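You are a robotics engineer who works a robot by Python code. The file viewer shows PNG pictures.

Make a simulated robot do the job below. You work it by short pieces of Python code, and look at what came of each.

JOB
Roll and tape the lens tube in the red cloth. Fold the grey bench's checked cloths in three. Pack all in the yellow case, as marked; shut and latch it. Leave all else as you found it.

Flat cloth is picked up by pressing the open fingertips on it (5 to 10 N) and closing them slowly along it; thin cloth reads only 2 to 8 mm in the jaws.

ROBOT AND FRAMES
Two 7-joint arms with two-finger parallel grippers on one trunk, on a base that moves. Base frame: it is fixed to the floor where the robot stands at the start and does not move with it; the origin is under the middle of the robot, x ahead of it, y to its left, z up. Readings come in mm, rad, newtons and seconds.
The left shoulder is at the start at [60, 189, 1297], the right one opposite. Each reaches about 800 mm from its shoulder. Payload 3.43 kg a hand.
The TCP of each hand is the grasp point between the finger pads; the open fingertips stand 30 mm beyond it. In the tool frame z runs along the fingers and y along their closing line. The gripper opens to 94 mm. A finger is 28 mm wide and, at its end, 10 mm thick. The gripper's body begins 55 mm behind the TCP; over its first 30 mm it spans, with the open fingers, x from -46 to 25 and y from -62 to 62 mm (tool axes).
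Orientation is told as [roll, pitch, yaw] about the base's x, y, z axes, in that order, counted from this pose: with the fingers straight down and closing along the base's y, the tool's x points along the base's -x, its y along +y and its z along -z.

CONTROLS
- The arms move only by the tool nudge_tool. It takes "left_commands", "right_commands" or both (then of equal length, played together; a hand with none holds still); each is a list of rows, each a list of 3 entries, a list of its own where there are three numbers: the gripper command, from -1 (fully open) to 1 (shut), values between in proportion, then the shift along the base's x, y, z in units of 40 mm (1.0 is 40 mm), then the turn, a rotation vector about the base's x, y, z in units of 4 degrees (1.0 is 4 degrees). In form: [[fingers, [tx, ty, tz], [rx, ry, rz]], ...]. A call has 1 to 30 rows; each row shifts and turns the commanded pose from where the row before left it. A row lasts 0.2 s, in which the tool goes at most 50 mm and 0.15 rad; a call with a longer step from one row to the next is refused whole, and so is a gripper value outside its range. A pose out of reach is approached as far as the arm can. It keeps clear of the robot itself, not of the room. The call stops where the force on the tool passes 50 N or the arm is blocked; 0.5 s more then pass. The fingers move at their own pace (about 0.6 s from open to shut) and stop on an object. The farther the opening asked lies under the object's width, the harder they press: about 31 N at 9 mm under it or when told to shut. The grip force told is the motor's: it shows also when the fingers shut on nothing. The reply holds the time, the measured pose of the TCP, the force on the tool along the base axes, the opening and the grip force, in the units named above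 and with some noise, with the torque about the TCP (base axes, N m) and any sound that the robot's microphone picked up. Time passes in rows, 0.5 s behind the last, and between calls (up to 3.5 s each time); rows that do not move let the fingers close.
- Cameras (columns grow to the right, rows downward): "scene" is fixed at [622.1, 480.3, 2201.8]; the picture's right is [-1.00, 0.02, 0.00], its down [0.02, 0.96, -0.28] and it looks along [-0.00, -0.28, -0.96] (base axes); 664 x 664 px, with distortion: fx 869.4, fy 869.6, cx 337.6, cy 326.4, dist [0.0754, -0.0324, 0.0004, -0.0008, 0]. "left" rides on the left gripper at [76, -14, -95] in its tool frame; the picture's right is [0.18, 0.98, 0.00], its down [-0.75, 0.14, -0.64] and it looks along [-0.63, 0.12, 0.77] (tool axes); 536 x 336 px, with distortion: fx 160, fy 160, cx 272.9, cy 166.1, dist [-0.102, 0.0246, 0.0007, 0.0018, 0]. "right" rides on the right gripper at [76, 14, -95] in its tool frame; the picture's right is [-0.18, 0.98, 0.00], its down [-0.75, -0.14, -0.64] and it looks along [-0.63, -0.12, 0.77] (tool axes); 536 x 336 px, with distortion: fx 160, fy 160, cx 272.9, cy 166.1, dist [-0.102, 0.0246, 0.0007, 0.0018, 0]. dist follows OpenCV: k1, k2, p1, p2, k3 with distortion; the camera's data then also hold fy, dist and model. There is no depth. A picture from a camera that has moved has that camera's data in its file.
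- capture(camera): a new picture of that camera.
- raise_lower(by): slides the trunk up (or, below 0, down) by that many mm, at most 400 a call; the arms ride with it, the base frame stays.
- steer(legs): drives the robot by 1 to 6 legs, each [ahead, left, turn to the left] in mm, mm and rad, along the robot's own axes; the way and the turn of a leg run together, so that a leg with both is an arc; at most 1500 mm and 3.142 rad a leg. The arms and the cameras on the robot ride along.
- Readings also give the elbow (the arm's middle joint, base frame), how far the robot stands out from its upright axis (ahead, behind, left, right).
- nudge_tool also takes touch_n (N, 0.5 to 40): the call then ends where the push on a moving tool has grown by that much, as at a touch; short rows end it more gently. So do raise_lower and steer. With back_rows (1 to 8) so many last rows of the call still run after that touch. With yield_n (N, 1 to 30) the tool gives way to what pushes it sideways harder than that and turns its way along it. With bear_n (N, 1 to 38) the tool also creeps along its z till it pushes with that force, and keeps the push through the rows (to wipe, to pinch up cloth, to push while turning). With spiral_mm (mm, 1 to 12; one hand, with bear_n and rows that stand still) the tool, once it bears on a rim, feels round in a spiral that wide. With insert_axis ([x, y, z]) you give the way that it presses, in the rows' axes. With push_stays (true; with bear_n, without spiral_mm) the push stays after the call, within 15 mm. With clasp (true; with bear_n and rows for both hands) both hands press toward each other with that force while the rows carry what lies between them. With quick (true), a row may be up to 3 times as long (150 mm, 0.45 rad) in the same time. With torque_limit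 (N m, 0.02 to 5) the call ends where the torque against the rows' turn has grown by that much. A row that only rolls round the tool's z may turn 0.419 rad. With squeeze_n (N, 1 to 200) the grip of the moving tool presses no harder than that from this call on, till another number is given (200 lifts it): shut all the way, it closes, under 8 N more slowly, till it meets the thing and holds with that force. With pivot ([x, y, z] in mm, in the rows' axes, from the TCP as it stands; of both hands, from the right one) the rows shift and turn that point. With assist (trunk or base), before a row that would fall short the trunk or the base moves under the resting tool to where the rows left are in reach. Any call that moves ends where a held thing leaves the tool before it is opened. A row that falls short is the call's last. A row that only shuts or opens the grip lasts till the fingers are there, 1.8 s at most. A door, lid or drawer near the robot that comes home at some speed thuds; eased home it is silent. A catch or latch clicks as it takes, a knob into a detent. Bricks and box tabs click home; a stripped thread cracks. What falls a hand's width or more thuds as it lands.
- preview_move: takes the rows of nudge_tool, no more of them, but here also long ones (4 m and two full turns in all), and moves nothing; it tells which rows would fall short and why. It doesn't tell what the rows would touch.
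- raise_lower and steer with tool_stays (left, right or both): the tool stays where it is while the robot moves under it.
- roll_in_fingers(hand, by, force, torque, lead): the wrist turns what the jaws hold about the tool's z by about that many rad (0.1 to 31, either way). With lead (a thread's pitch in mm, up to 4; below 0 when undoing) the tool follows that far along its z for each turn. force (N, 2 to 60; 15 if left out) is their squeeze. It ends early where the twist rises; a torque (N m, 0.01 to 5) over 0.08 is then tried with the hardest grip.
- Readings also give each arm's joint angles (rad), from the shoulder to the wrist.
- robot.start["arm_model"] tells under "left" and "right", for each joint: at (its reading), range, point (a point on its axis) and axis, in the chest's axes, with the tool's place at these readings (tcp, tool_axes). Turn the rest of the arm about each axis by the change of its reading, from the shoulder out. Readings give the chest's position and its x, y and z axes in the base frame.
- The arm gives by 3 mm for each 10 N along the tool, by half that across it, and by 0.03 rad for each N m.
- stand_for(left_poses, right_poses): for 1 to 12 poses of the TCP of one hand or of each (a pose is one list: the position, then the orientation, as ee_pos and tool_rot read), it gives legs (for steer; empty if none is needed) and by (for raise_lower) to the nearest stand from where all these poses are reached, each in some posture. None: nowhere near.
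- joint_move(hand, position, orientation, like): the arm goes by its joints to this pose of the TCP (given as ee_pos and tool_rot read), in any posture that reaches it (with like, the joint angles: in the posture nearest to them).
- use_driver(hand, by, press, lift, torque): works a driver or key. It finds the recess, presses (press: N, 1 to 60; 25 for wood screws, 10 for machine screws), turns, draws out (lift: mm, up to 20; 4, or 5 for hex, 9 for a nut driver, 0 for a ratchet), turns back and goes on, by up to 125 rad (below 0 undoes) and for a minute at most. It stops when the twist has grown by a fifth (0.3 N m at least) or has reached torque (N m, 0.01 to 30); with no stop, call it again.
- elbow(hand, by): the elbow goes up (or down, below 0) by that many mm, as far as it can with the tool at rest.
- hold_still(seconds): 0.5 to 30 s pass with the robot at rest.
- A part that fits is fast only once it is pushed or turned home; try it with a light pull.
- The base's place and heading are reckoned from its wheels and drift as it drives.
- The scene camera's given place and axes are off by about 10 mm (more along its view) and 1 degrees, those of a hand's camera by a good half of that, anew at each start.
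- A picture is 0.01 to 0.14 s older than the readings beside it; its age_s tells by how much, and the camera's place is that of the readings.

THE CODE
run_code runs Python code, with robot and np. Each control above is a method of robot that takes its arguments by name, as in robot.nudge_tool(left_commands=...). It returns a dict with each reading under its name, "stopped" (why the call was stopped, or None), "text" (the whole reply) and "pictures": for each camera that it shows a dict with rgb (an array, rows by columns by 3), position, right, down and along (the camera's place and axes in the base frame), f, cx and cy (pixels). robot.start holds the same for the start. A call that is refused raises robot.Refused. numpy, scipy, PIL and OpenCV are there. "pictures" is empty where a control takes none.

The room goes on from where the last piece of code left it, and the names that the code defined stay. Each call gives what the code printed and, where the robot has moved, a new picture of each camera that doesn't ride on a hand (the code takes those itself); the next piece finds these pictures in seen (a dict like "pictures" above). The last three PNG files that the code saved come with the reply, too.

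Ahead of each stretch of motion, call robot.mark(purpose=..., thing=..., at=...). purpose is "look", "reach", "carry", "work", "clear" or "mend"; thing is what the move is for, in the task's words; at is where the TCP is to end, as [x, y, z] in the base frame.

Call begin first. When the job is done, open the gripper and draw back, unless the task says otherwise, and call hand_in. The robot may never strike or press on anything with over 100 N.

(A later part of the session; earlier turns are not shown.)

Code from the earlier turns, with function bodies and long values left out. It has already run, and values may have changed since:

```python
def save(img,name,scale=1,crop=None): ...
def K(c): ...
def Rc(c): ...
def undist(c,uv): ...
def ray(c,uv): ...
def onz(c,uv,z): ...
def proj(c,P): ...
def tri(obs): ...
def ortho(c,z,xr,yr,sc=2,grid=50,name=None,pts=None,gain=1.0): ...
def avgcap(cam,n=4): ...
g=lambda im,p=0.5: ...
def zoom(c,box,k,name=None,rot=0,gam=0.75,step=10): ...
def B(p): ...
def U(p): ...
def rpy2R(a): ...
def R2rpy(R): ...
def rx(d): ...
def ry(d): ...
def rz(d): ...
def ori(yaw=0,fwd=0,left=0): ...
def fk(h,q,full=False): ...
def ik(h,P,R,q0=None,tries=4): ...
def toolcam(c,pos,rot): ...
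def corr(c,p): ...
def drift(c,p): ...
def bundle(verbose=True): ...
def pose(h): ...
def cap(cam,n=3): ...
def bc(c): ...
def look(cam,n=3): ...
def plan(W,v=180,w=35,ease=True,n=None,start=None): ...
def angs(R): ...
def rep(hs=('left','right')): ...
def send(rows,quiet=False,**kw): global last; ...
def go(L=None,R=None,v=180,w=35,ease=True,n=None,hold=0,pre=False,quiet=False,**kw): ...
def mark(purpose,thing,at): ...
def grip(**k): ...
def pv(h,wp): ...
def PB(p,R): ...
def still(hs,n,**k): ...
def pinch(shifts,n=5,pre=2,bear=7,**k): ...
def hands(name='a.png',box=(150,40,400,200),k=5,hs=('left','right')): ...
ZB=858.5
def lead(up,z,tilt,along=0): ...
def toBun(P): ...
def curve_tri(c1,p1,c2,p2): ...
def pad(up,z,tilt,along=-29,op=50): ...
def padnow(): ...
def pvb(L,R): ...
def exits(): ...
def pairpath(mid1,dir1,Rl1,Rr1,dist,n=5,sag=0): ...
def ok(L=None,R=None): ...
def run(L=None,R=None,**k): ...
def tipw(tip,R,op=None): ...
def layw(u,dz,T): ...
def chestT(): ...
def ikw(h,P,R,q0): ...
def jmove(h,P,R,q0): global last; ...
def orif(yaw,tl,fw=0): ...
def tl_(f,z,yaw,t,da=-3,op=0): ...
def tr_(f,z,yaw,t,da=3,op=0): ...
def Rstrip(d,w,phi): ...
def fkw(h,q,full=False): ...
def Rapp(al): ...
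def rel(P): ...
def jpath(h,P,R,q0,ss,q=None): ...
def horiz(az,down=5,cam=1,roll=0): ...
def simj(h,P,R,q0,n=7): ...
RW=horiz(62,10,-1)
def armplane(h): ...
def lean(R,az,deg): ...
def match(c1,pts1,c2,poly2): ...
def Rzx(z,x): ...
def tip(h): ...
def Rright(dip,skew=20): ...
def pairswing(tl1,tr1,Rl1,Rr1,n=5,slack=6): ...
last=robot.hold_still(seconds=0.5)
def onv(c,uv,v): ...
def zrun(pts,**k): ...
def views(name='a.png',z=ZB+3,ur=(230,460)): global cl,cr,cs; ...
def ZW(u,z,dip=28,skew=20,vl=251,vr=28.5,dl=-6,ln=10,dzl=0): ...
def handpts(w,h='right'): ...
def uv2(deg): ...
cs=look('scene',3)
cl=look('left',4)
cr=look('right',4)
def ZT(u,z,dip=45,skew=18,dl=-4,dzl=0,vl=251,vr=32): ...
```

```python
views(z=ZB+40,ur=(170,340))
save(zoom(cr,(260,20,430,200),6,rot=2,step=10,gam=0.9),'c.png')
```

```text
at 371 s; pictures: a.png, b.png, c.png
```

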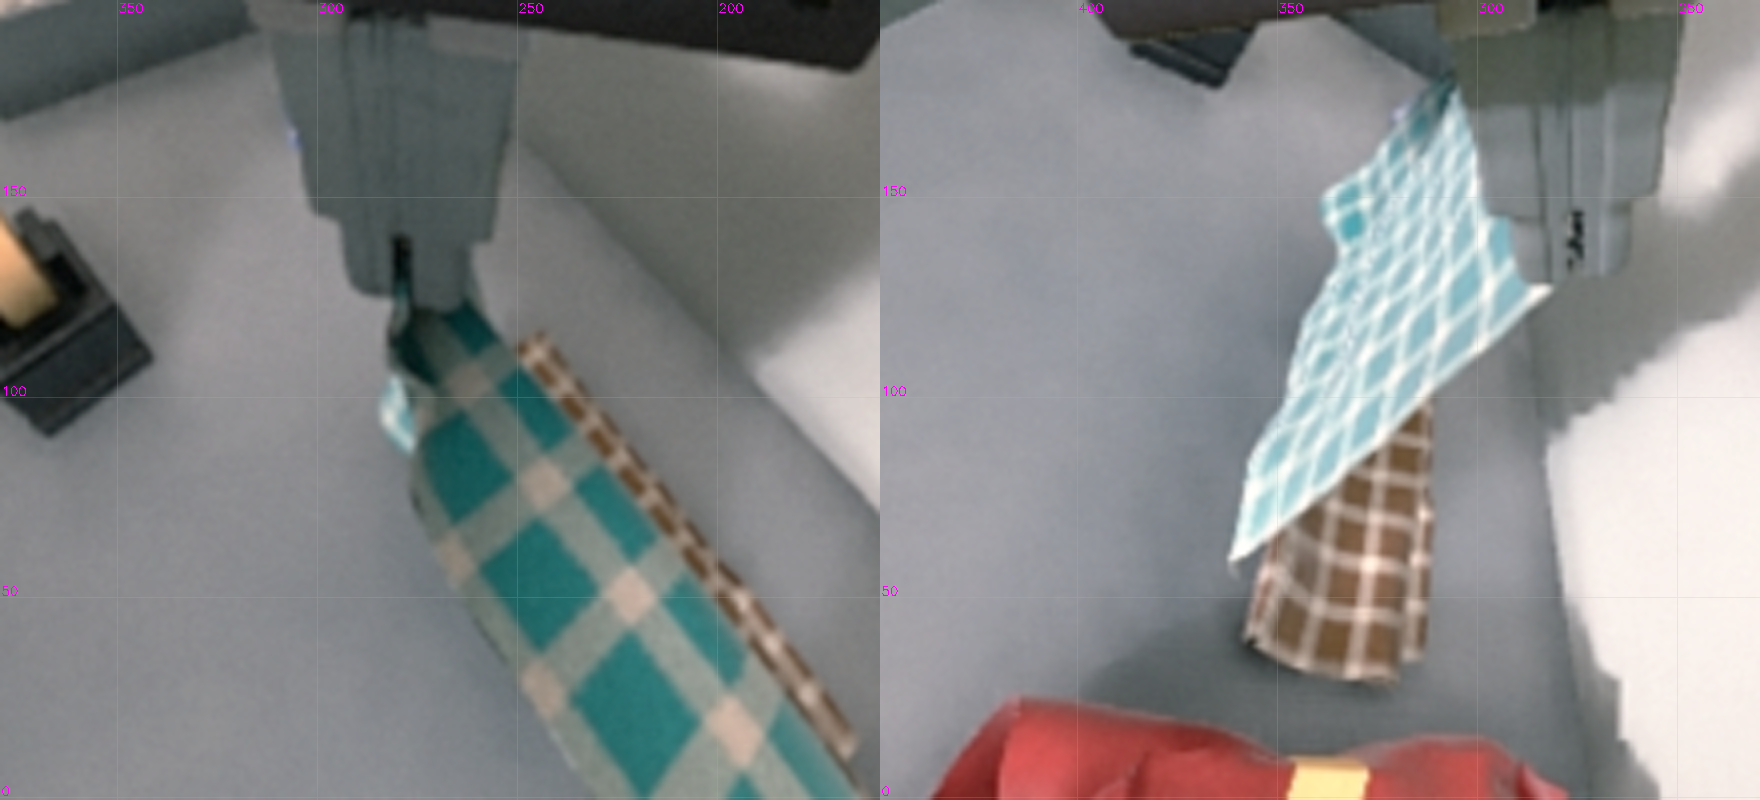

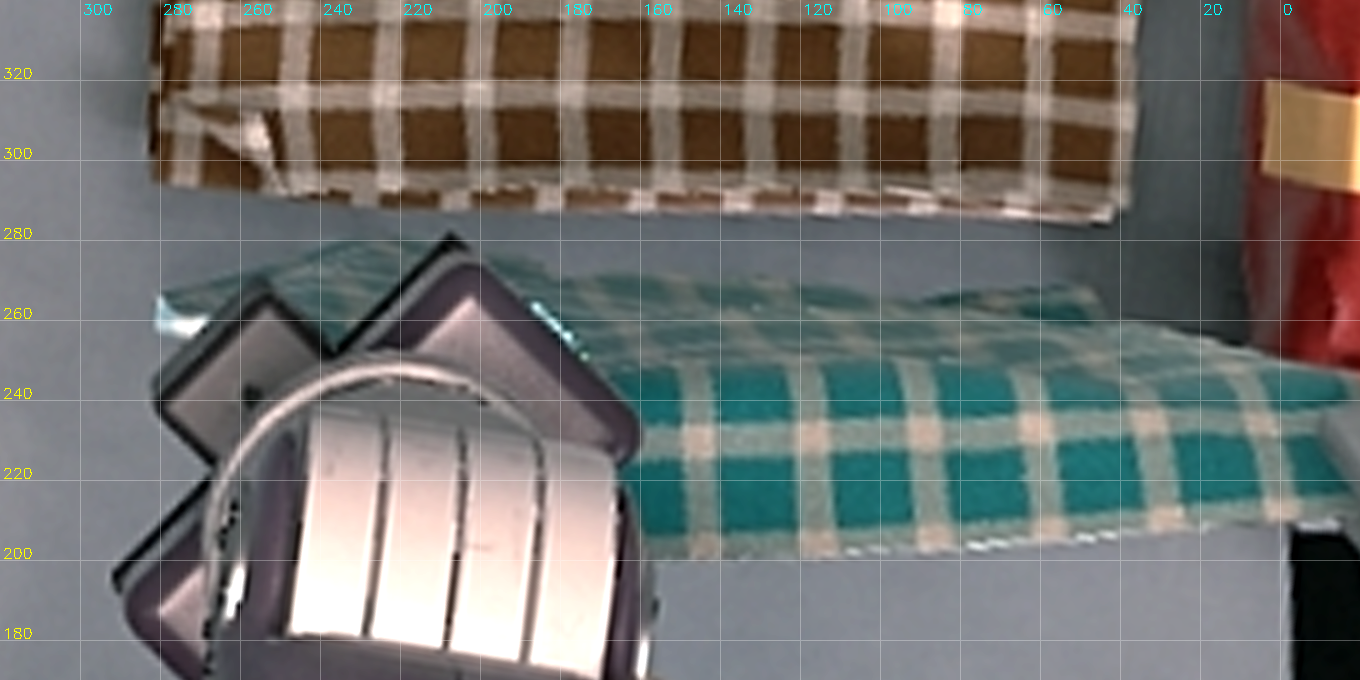

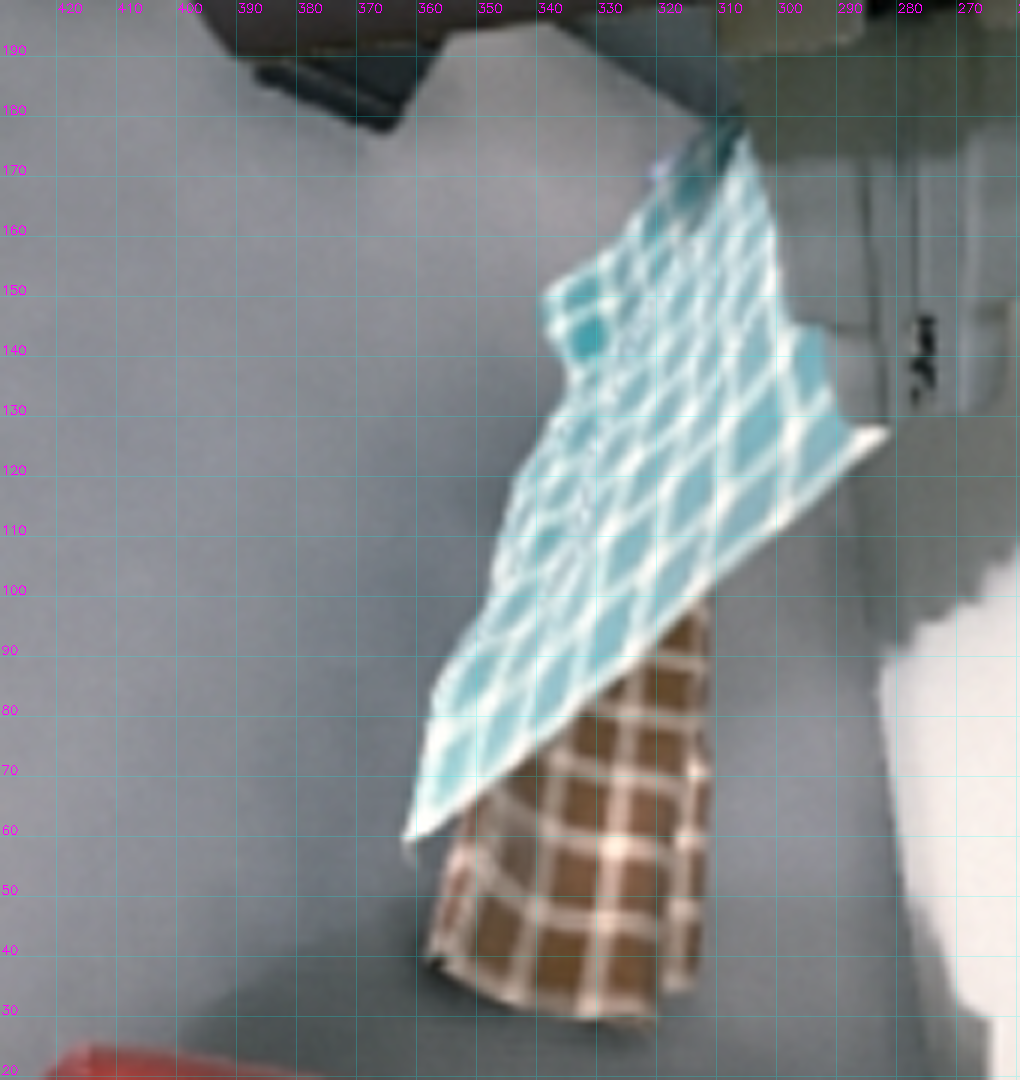

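```python
def sp(u,v,z): return tuple(proj(cs,np.array([[u,v,z]],float))[0])
print('BL',tri([(cs,sp(261,280,ZB+40)),(cr,(339,150))]),tri([(cl,(284,97)),(cr,(339,150))]))
print('BR',tri([(cs,sp(268,47,ZB+40)),(cr,(360.5,55.5))]),tri([(cs,sp(259,45,ZB+40)),(cr,(362,59))]))
for uv in [(362,59),(360.5,55.5),(350,66),(340,76),(330,85)]: print(uv,onv(cr,uv,38).round(1))
print(tip('left'),tip('right'))
```

```text
BL (array([263.7, 279.1, 896.9]), [2.9, 2.9]) (array([260.6, 280.2, 895.4]), [6.3, 6.3])
BR (array([269.5,  45.9, 897.9]), [1.8, 1.8]) (array([261.9,  45.8, 908.1]), [2.6, 2.6])
(362, 59) [259.5  38.  922. ]
(360.5, 55.5) [265.7  38.  913.3]
(350, 66) [264.4  38.  946.7]
(340, 76) [263.4  38.  974.9]
(330, 85) [263.5  38.  998.2]
[ 245.58440697  250.83302492 1104.94249306] [ 250.06048597   31.35538509 1104.07153639]
at 371 s; pictures: none, as the robot has not moved
```

```python
mark('work','teal cloth, lay the first third',(182,251,1034))
zrun([ZT(268,232),ZT(257,216),ZT(222,200),ZT(198,175),ZT(182,146)],v=[40,55,85,80,60],hold=1)
views(ur=(140,320))
```

```text
left p [ 176.4  251.5 1034.2] yaw/fwd/left [44.9  3.  -0.3] F [0.8 0.  0.4] open 2.3 grip 31.5
right p [ 162.4   22.4 1025.3] yaw/fwd/left [107.5  42.   25. ] F [ 0.2 -0.1  0.7] open 2.0 grip 31.0
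t 374.5 stopped: None [] [("right joints allow a turn about the tool's z of", [4.363, -1.745]), ("left joints allow a turn about the tool's z of", [4.189, -1.92])]
at 375 s; pictures: scene, a.png, b.png
```

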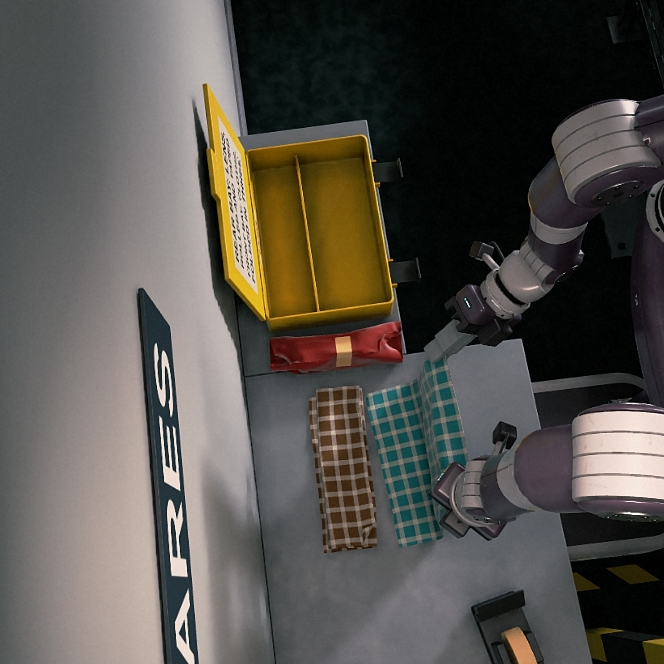

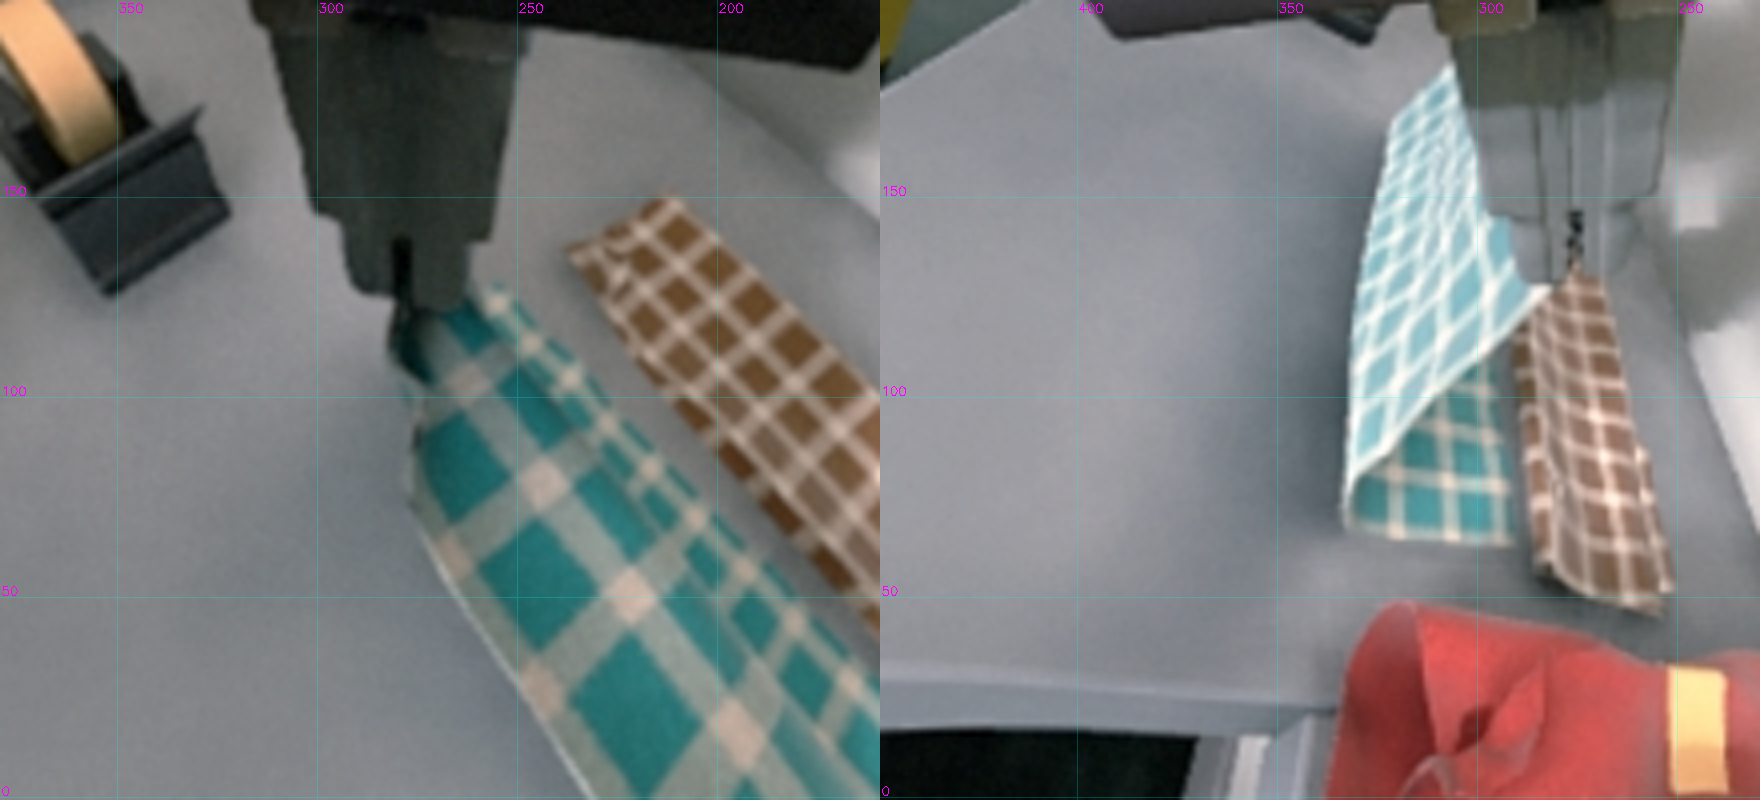

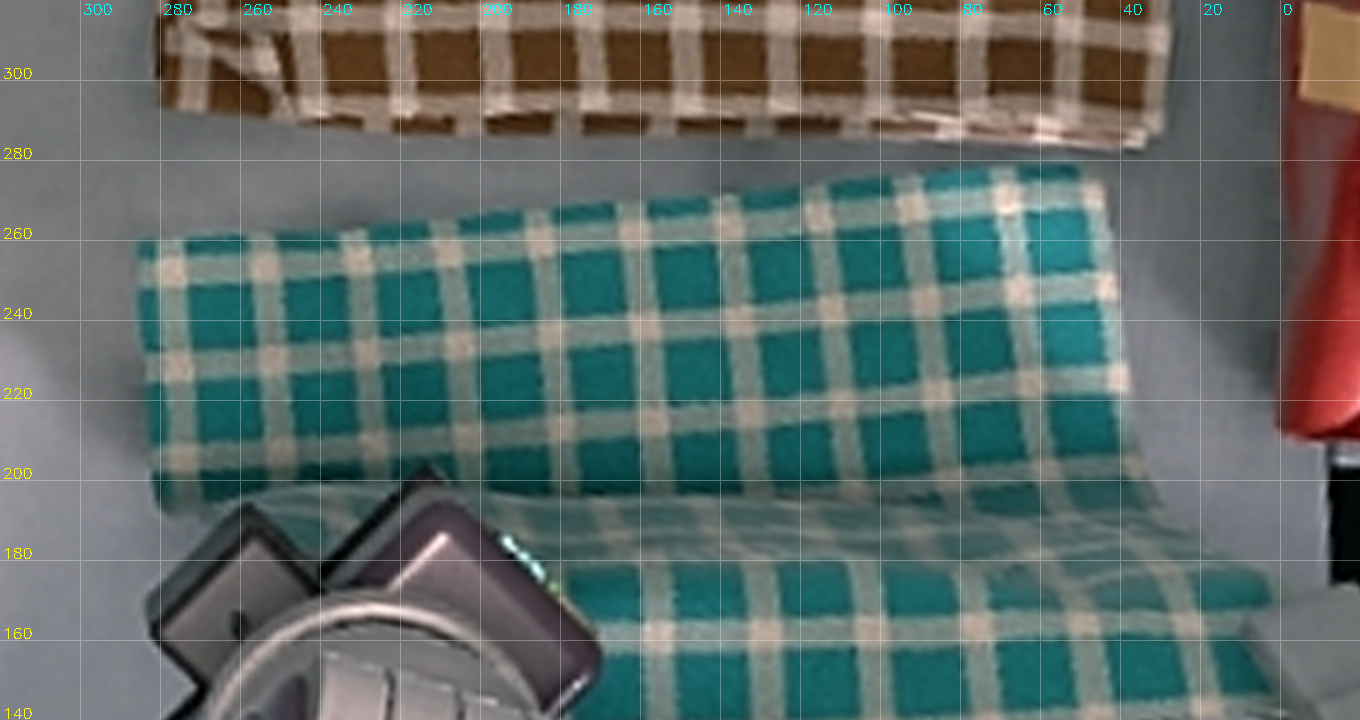

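```python
def ZT(u,z,dip=45,skew=18,dl=-4,dzl=0,dv=0): return (u,z,dip,skew,251+dv,32.5+dv,dl,3,dzl)
pts=[ZT(204,126,45,18,-14,-2,7),ZT(242,92,46,18,-22,-4,13),ZT(275,62,48,17,-25,-4,16)]
mark('work','teal cloth, lay the second third',(250,267,946))
zrun(pts,v=55,hold=1)
views(ur=(140,320))
```

```text
left p [248.  267.4 946.2] yaw/fwd/left [44.8  3.2 -0.4] F [ 0.9  0.1 -0.1] open 2.3 grip 31.5
right p [255.2  40.3 941.5] yaw/fwd/left [104.9  40.1  22.4] F [-0.  -0.1  0.4] open 2.0 grip 30.8
t 378.0 stopped: None [] [("right joints allow a turn about the tool's z of", [4.189, -1.745]), ("left joints allow a turn about the tool's z of", [4.014, -2.094])]
at 378 s; pictures: scene, a.png, b.png
```

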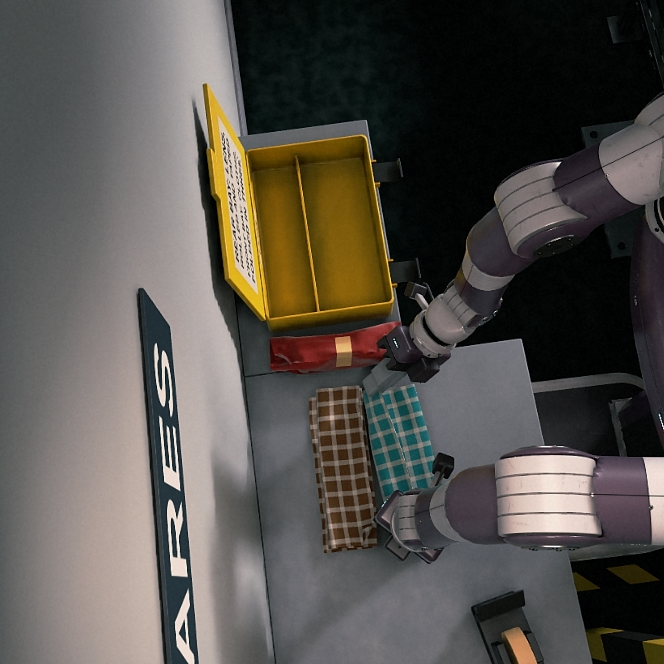

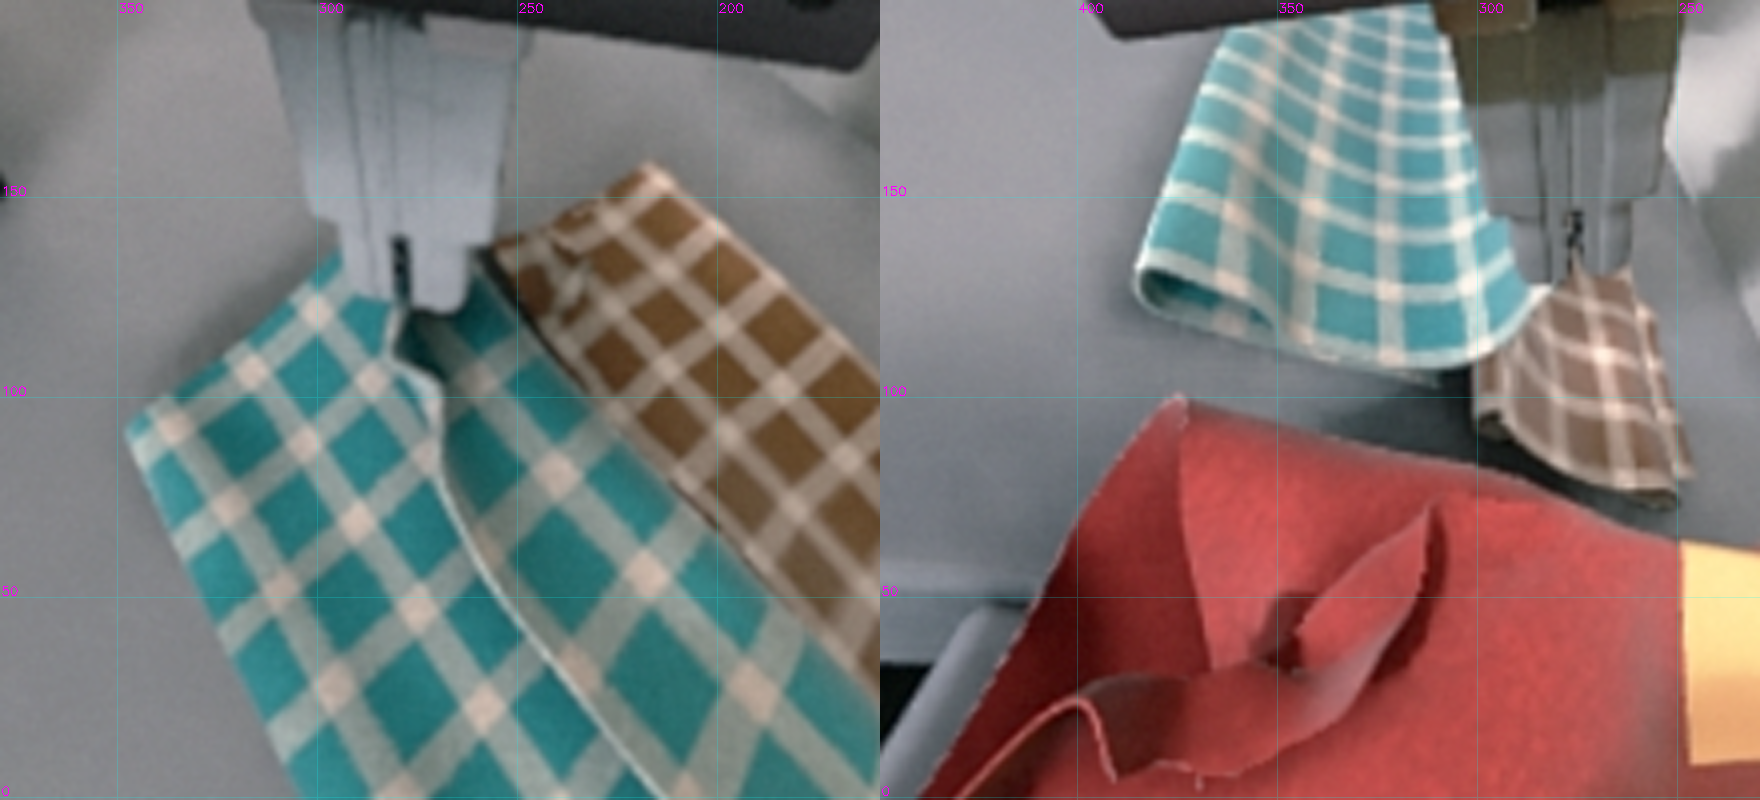

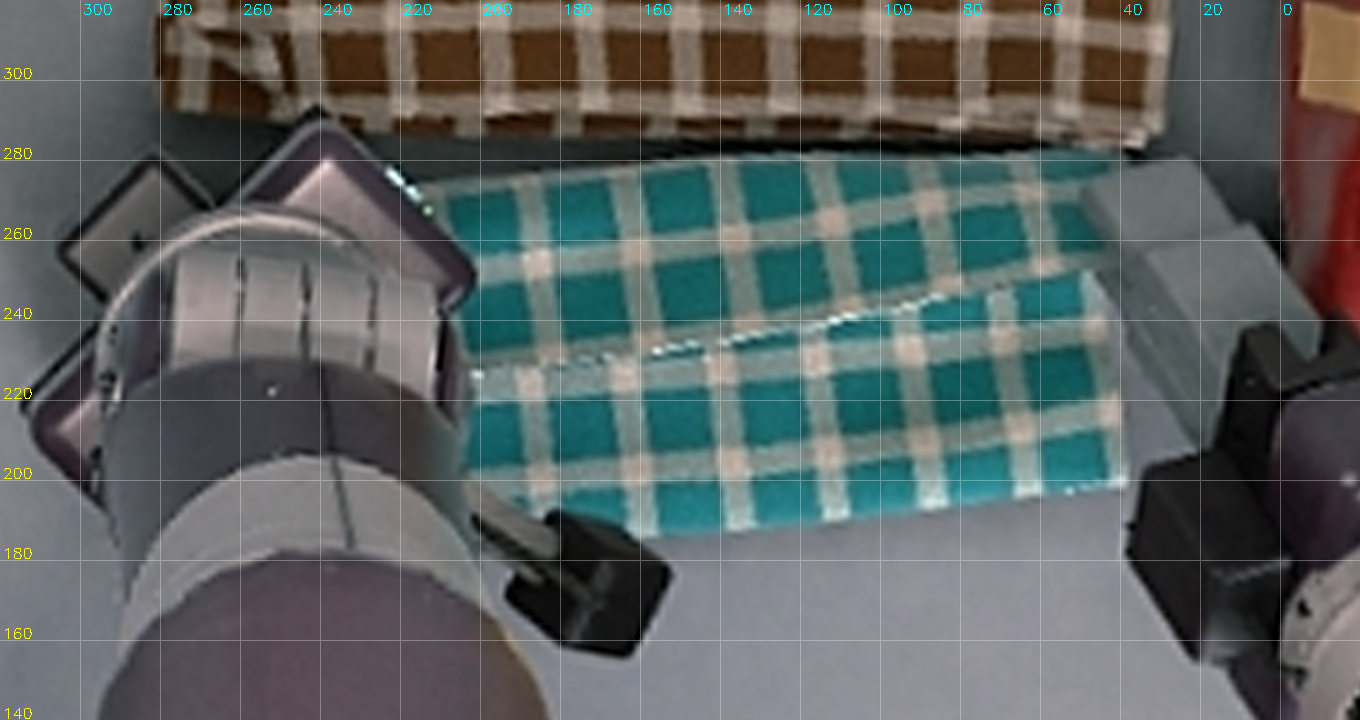

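```python
pts=[ZT(268,54,52,15,-22,-4,15),ZT(248,40,56,13,-16,-3,14),ZT(232,28,60,11,-12,-2,12),ZT(221,18,62,10,-11,-2,11)]
for p_ in pts: print(handpts(ZW(*p_)[1]))
mark('work','teal cloth, lay the last third',(210,262,904))
zrun(pts,v=45,w=25,hold=1)
views(ur=(140,320))
# the blue cloth, from the left camera's earlier high view
```

```text
(array([173.,   1., 934.]), array([195., -58., 984.]))
(array([153.,   3., 928.]), array([178., -56., 977.]))
(array([139.,   4., 924.]), array([166., -54., 973.]))
(array([129.,   4., 917.]), array([157., -53., 967.]))
left p [208.8 262.5 905.3] yaw/fwd/left [45.   2.8 -0.6] F [1.2 0.1 0.4] open 2.3 grip 31.1
right p [207.   38.2 903.2] yaw/fwd/left [95.  27.4 11.1] F [0.3 0.2 0.3] open 2.0 grip 31.1
t 380.3 stopped: None [] [("right joints allow a turn about the tool's z of", [4.189, -1.745]), ("left joints allow a turn about the tool's z of", [6.283, -4.887])]
at 380 s; pictures: scene, a.png, b.png
```

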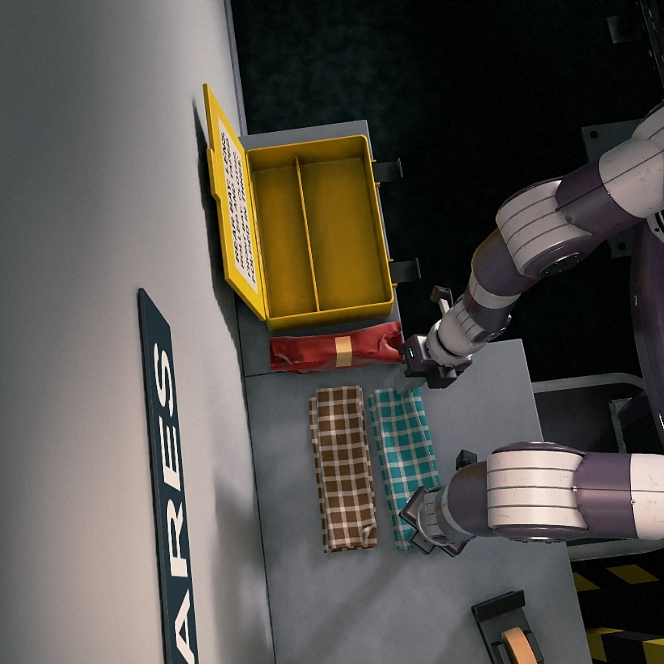

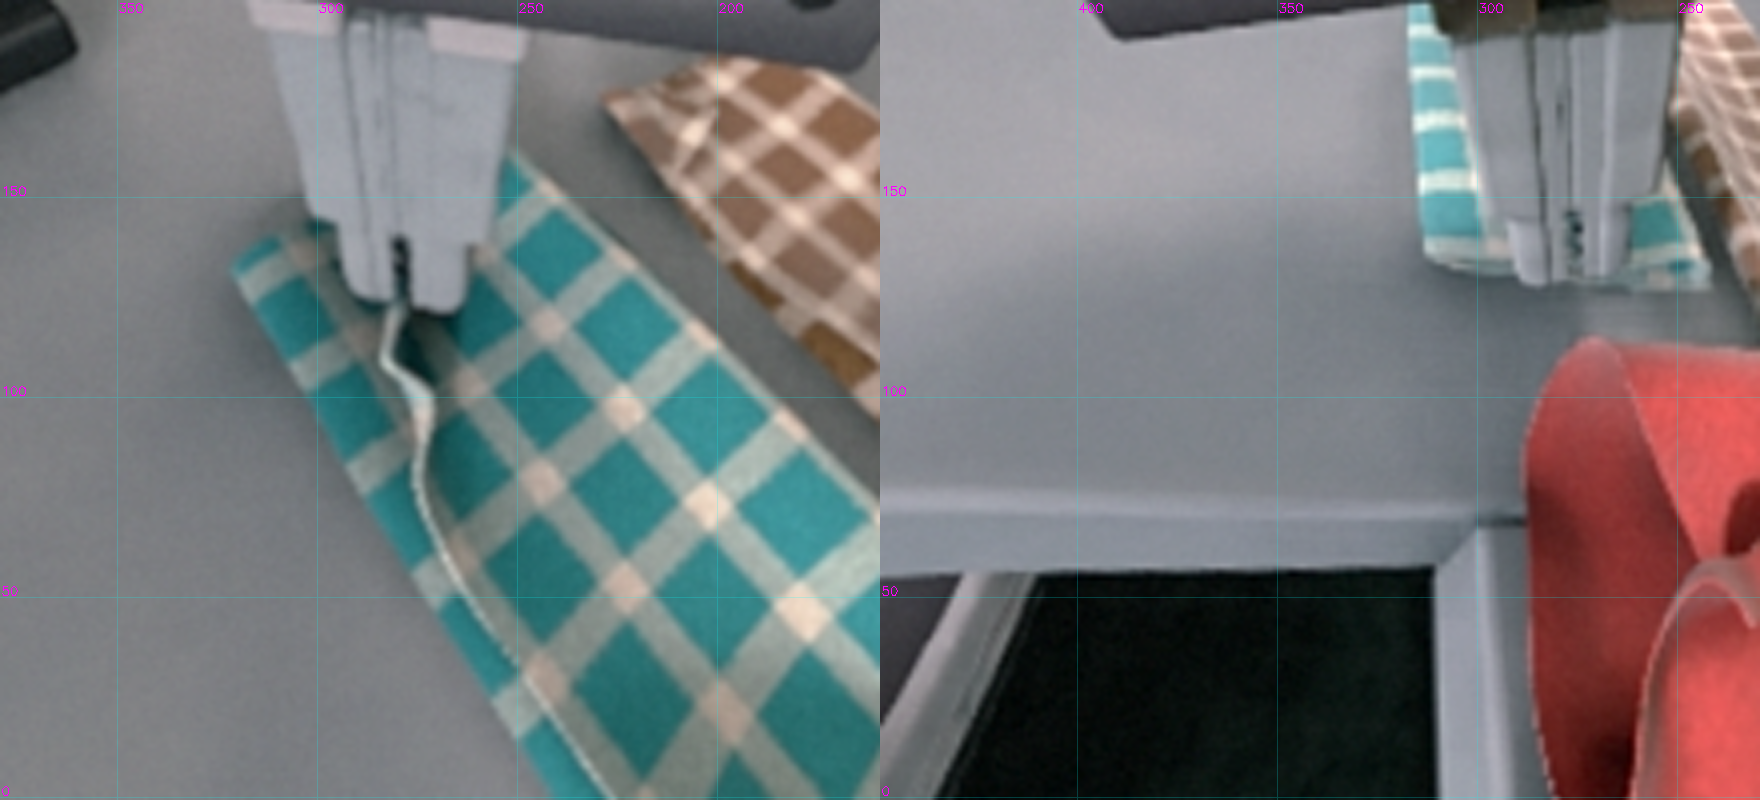

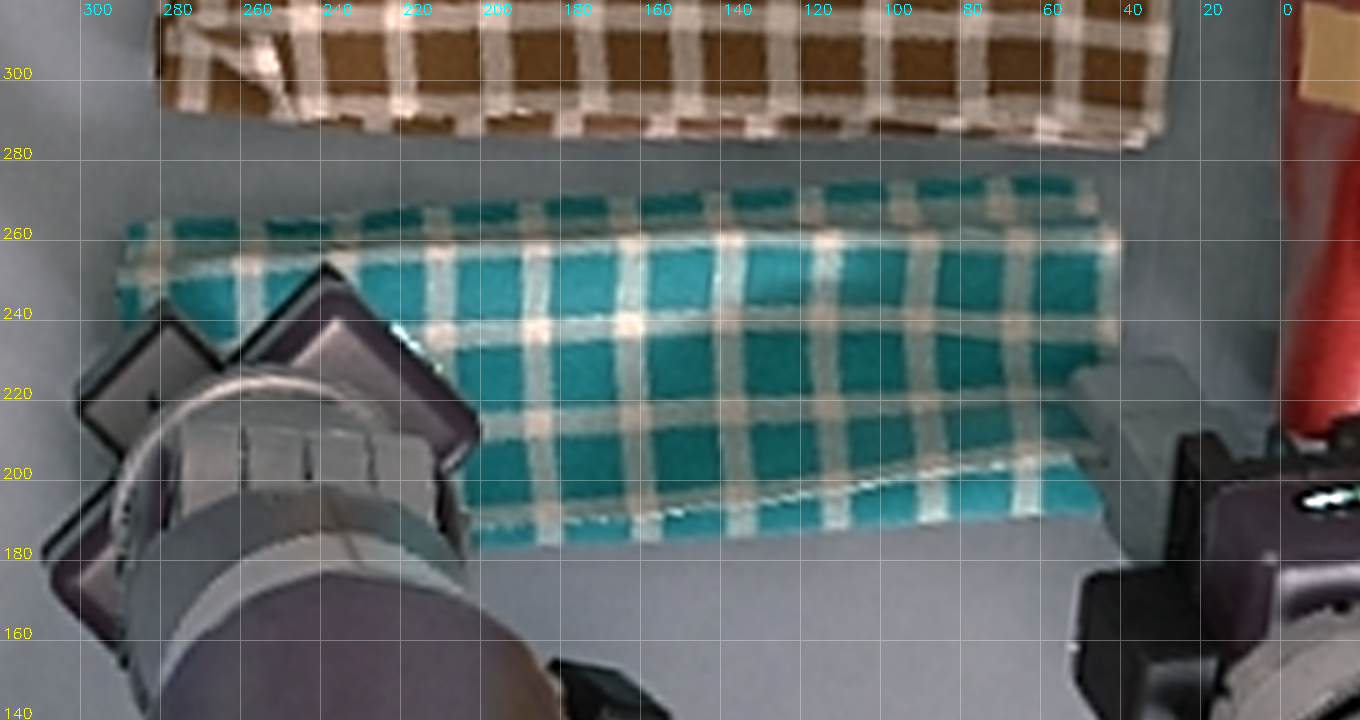

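```python
pl,Rl=pose('left'); pr,Rr=pose('right')
pl=pl+[-1,0,-1]; pr=pr+[-1,1,-1]
Lw=[(pl,Rl,0),(pl+uv2(135)*4,Rl,9),(pl+uv2(135)*9+[0,0,2],Rl,19),(pl+uv2(135)*13+[0,0,28],Rl,24),((235,340,985),ori(15,0,0),28),((290,450,985),ori(-15,0,0),29)]
Rw=[(pr,Rr,0),(pr+[0,0,2],Rr,7),(pr+[0,0,3]-Rr[:,2]*4,Rr,14),(pr+[0,0,2]-Rr[:,2]*30,Rr,18),((180,40,985),Rright(40,30),26),((175,60,1020),RW,34)]
mark('clear','teal cloth',Lw[3][0])
run(L=Lw[:4],R=Rw[:4],v=[20,14,14,60],quiet=True,ease=False)
mark('reach','blue cloth, first corner',Lw[-1][0])
run(L=Lw[4:],R=Rw[4:],v=160,w=42)
print(np.round(last['left_joint angles'],2),np.round(last['right_joint angles'],2))
cl=look('left',5); cs=look('scene',5); cr=look('right',3)
ortho(cl,ZB+5,(290,470),(440,630),5,grid=20,gain=1.2,name='a.png')
ortho(cs,ZB+8,(160,390),(0,320),4,grid=20,gain=1.3,name='b.png')
save(zoom(cl,(230,80,430,230),6,rot=2,step=50),'c.png')
```

```text
left p [289.5 449.9 984.8] yaw/fwd/left [-14.6   0.4  -0.4] F [ 1.2 -0.1  0.3] open 30.1 grip 0.1
right p [ 174.7   60.  1020.3] yaw/fwd/left [84.5 27.5 78.5] F [-0.  -0.3  1.2] open 32.2 grip 0.0
t 386.5 stopped: None [] [("right joints allow a turn about the tool's z of", [3.316, -2.967]), ("left joints allow a turn about the tool's z of", [2.443, -3.491])]
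[ 0.29  1.06  0.19  1.41  0.02  0.48 -0.55] [ 0.26  0.84  1.14  1.31 -1.33 -1.43 -0.15]
at 386 s; pictures: scene, a.png, b.png, c.png
```

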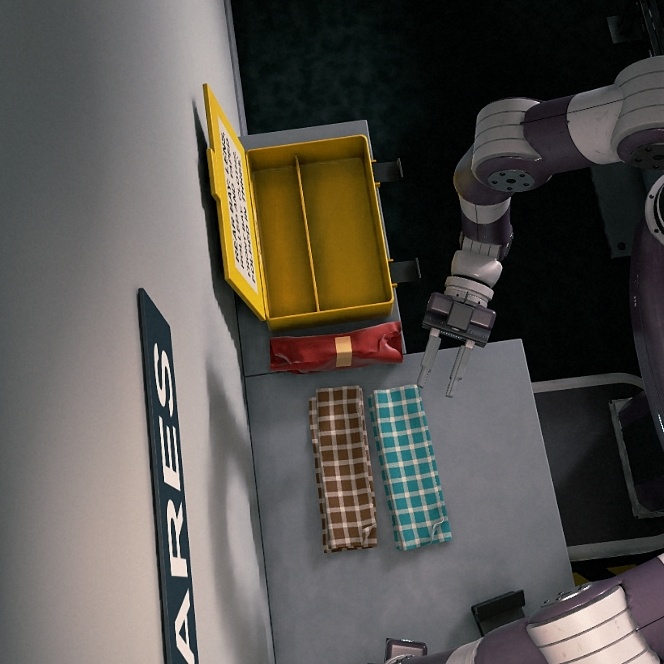

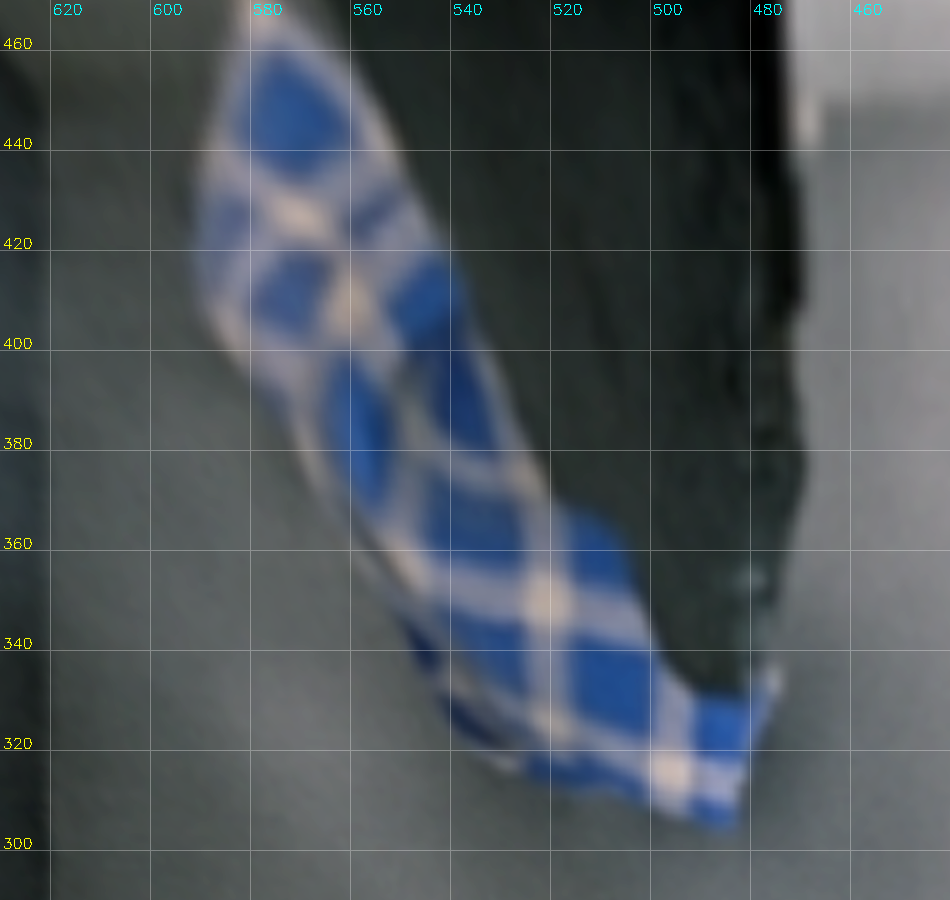

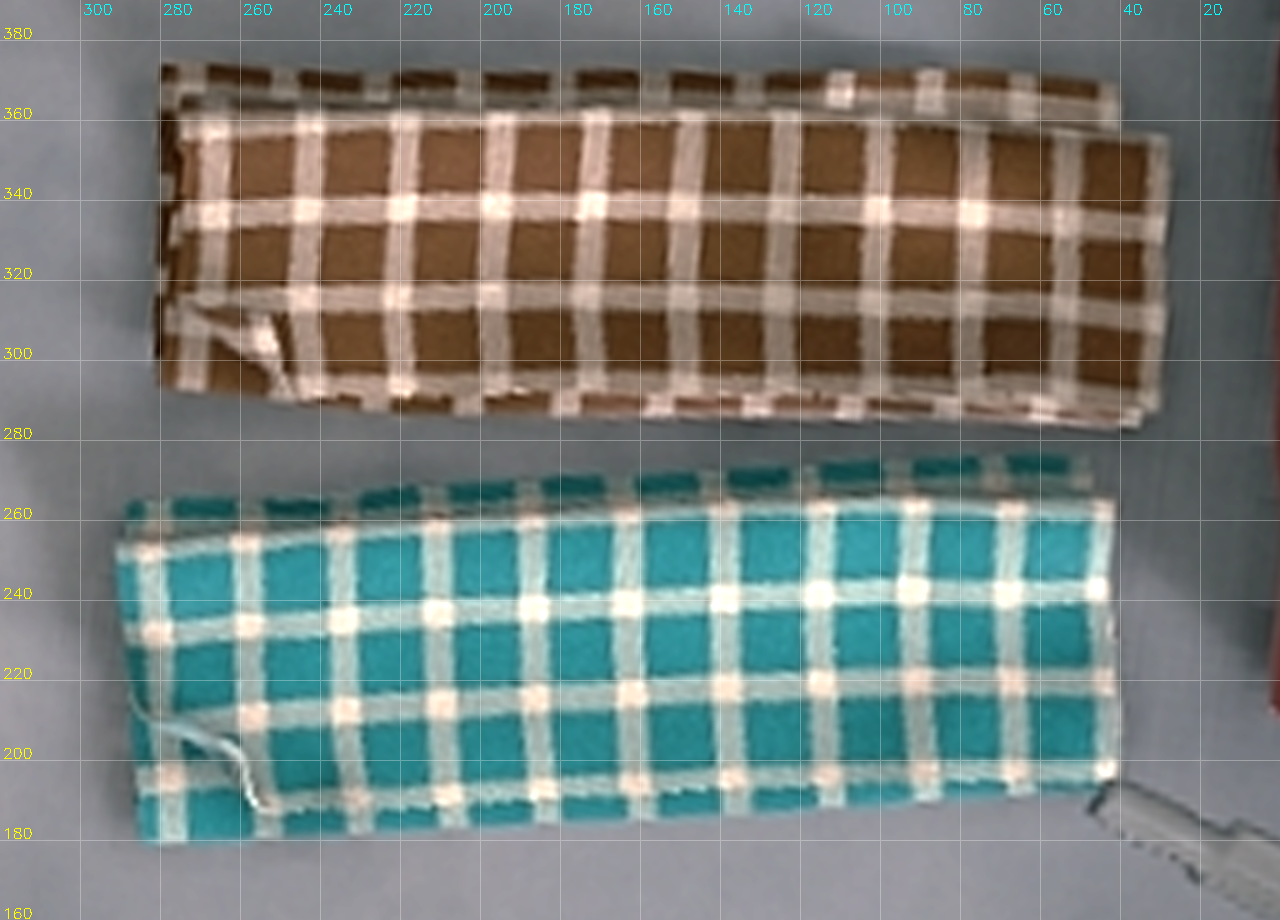

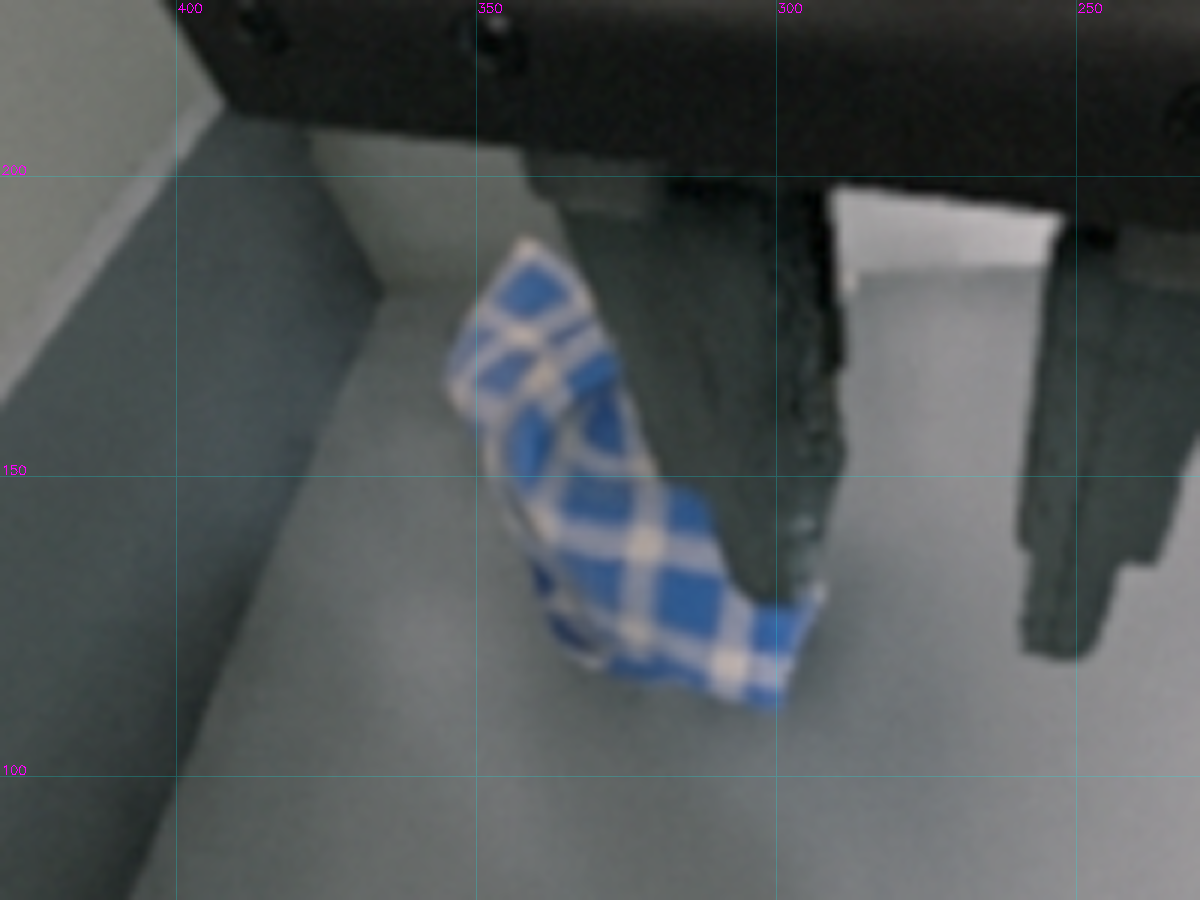

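```python
cl0=cl
mark('reach','blue cloth, first corner',(335,515,975))
run(L=[((335,512,975),ori(-15),44)],v=110,hold=1)
print(np.round(last['left_joint angles'],2))
cl=look('left',6); cr=look('right',6)
ortho(cl,ZB+8,(290,470),(440,630),5,grid=20,gain=1.2,name='a.png')
save(zoom(cl,(210,60,350,210),8,rot=2,step=10),'c.png')
uv=proj(cr,np.array([[370,520,ZB+15.]]))[0].astype(int); print(uv)
save(zoom(cr,(uv[0]-40,max(uv[1]-25,0),uv[0]+40,uv[1]+25),14,rot=2,step=10),'b.png')
```

```text
left p [335.2 512.2 975.5] yaw/fwd/left [-15.2  -0.1   0. ] F [1.1 0.3 0.7] open 43.0 grip 0.0
t 388.1 stopped: None [] [("left joints allow a turn about the tool's z of", [2.269, -3.491])]
[ 0.38  1.3   0.05  1.06 -0.    0.72 -0.63]
[286  45]
at 388 s; pictures: scene, a.png, c.png, b.png
```

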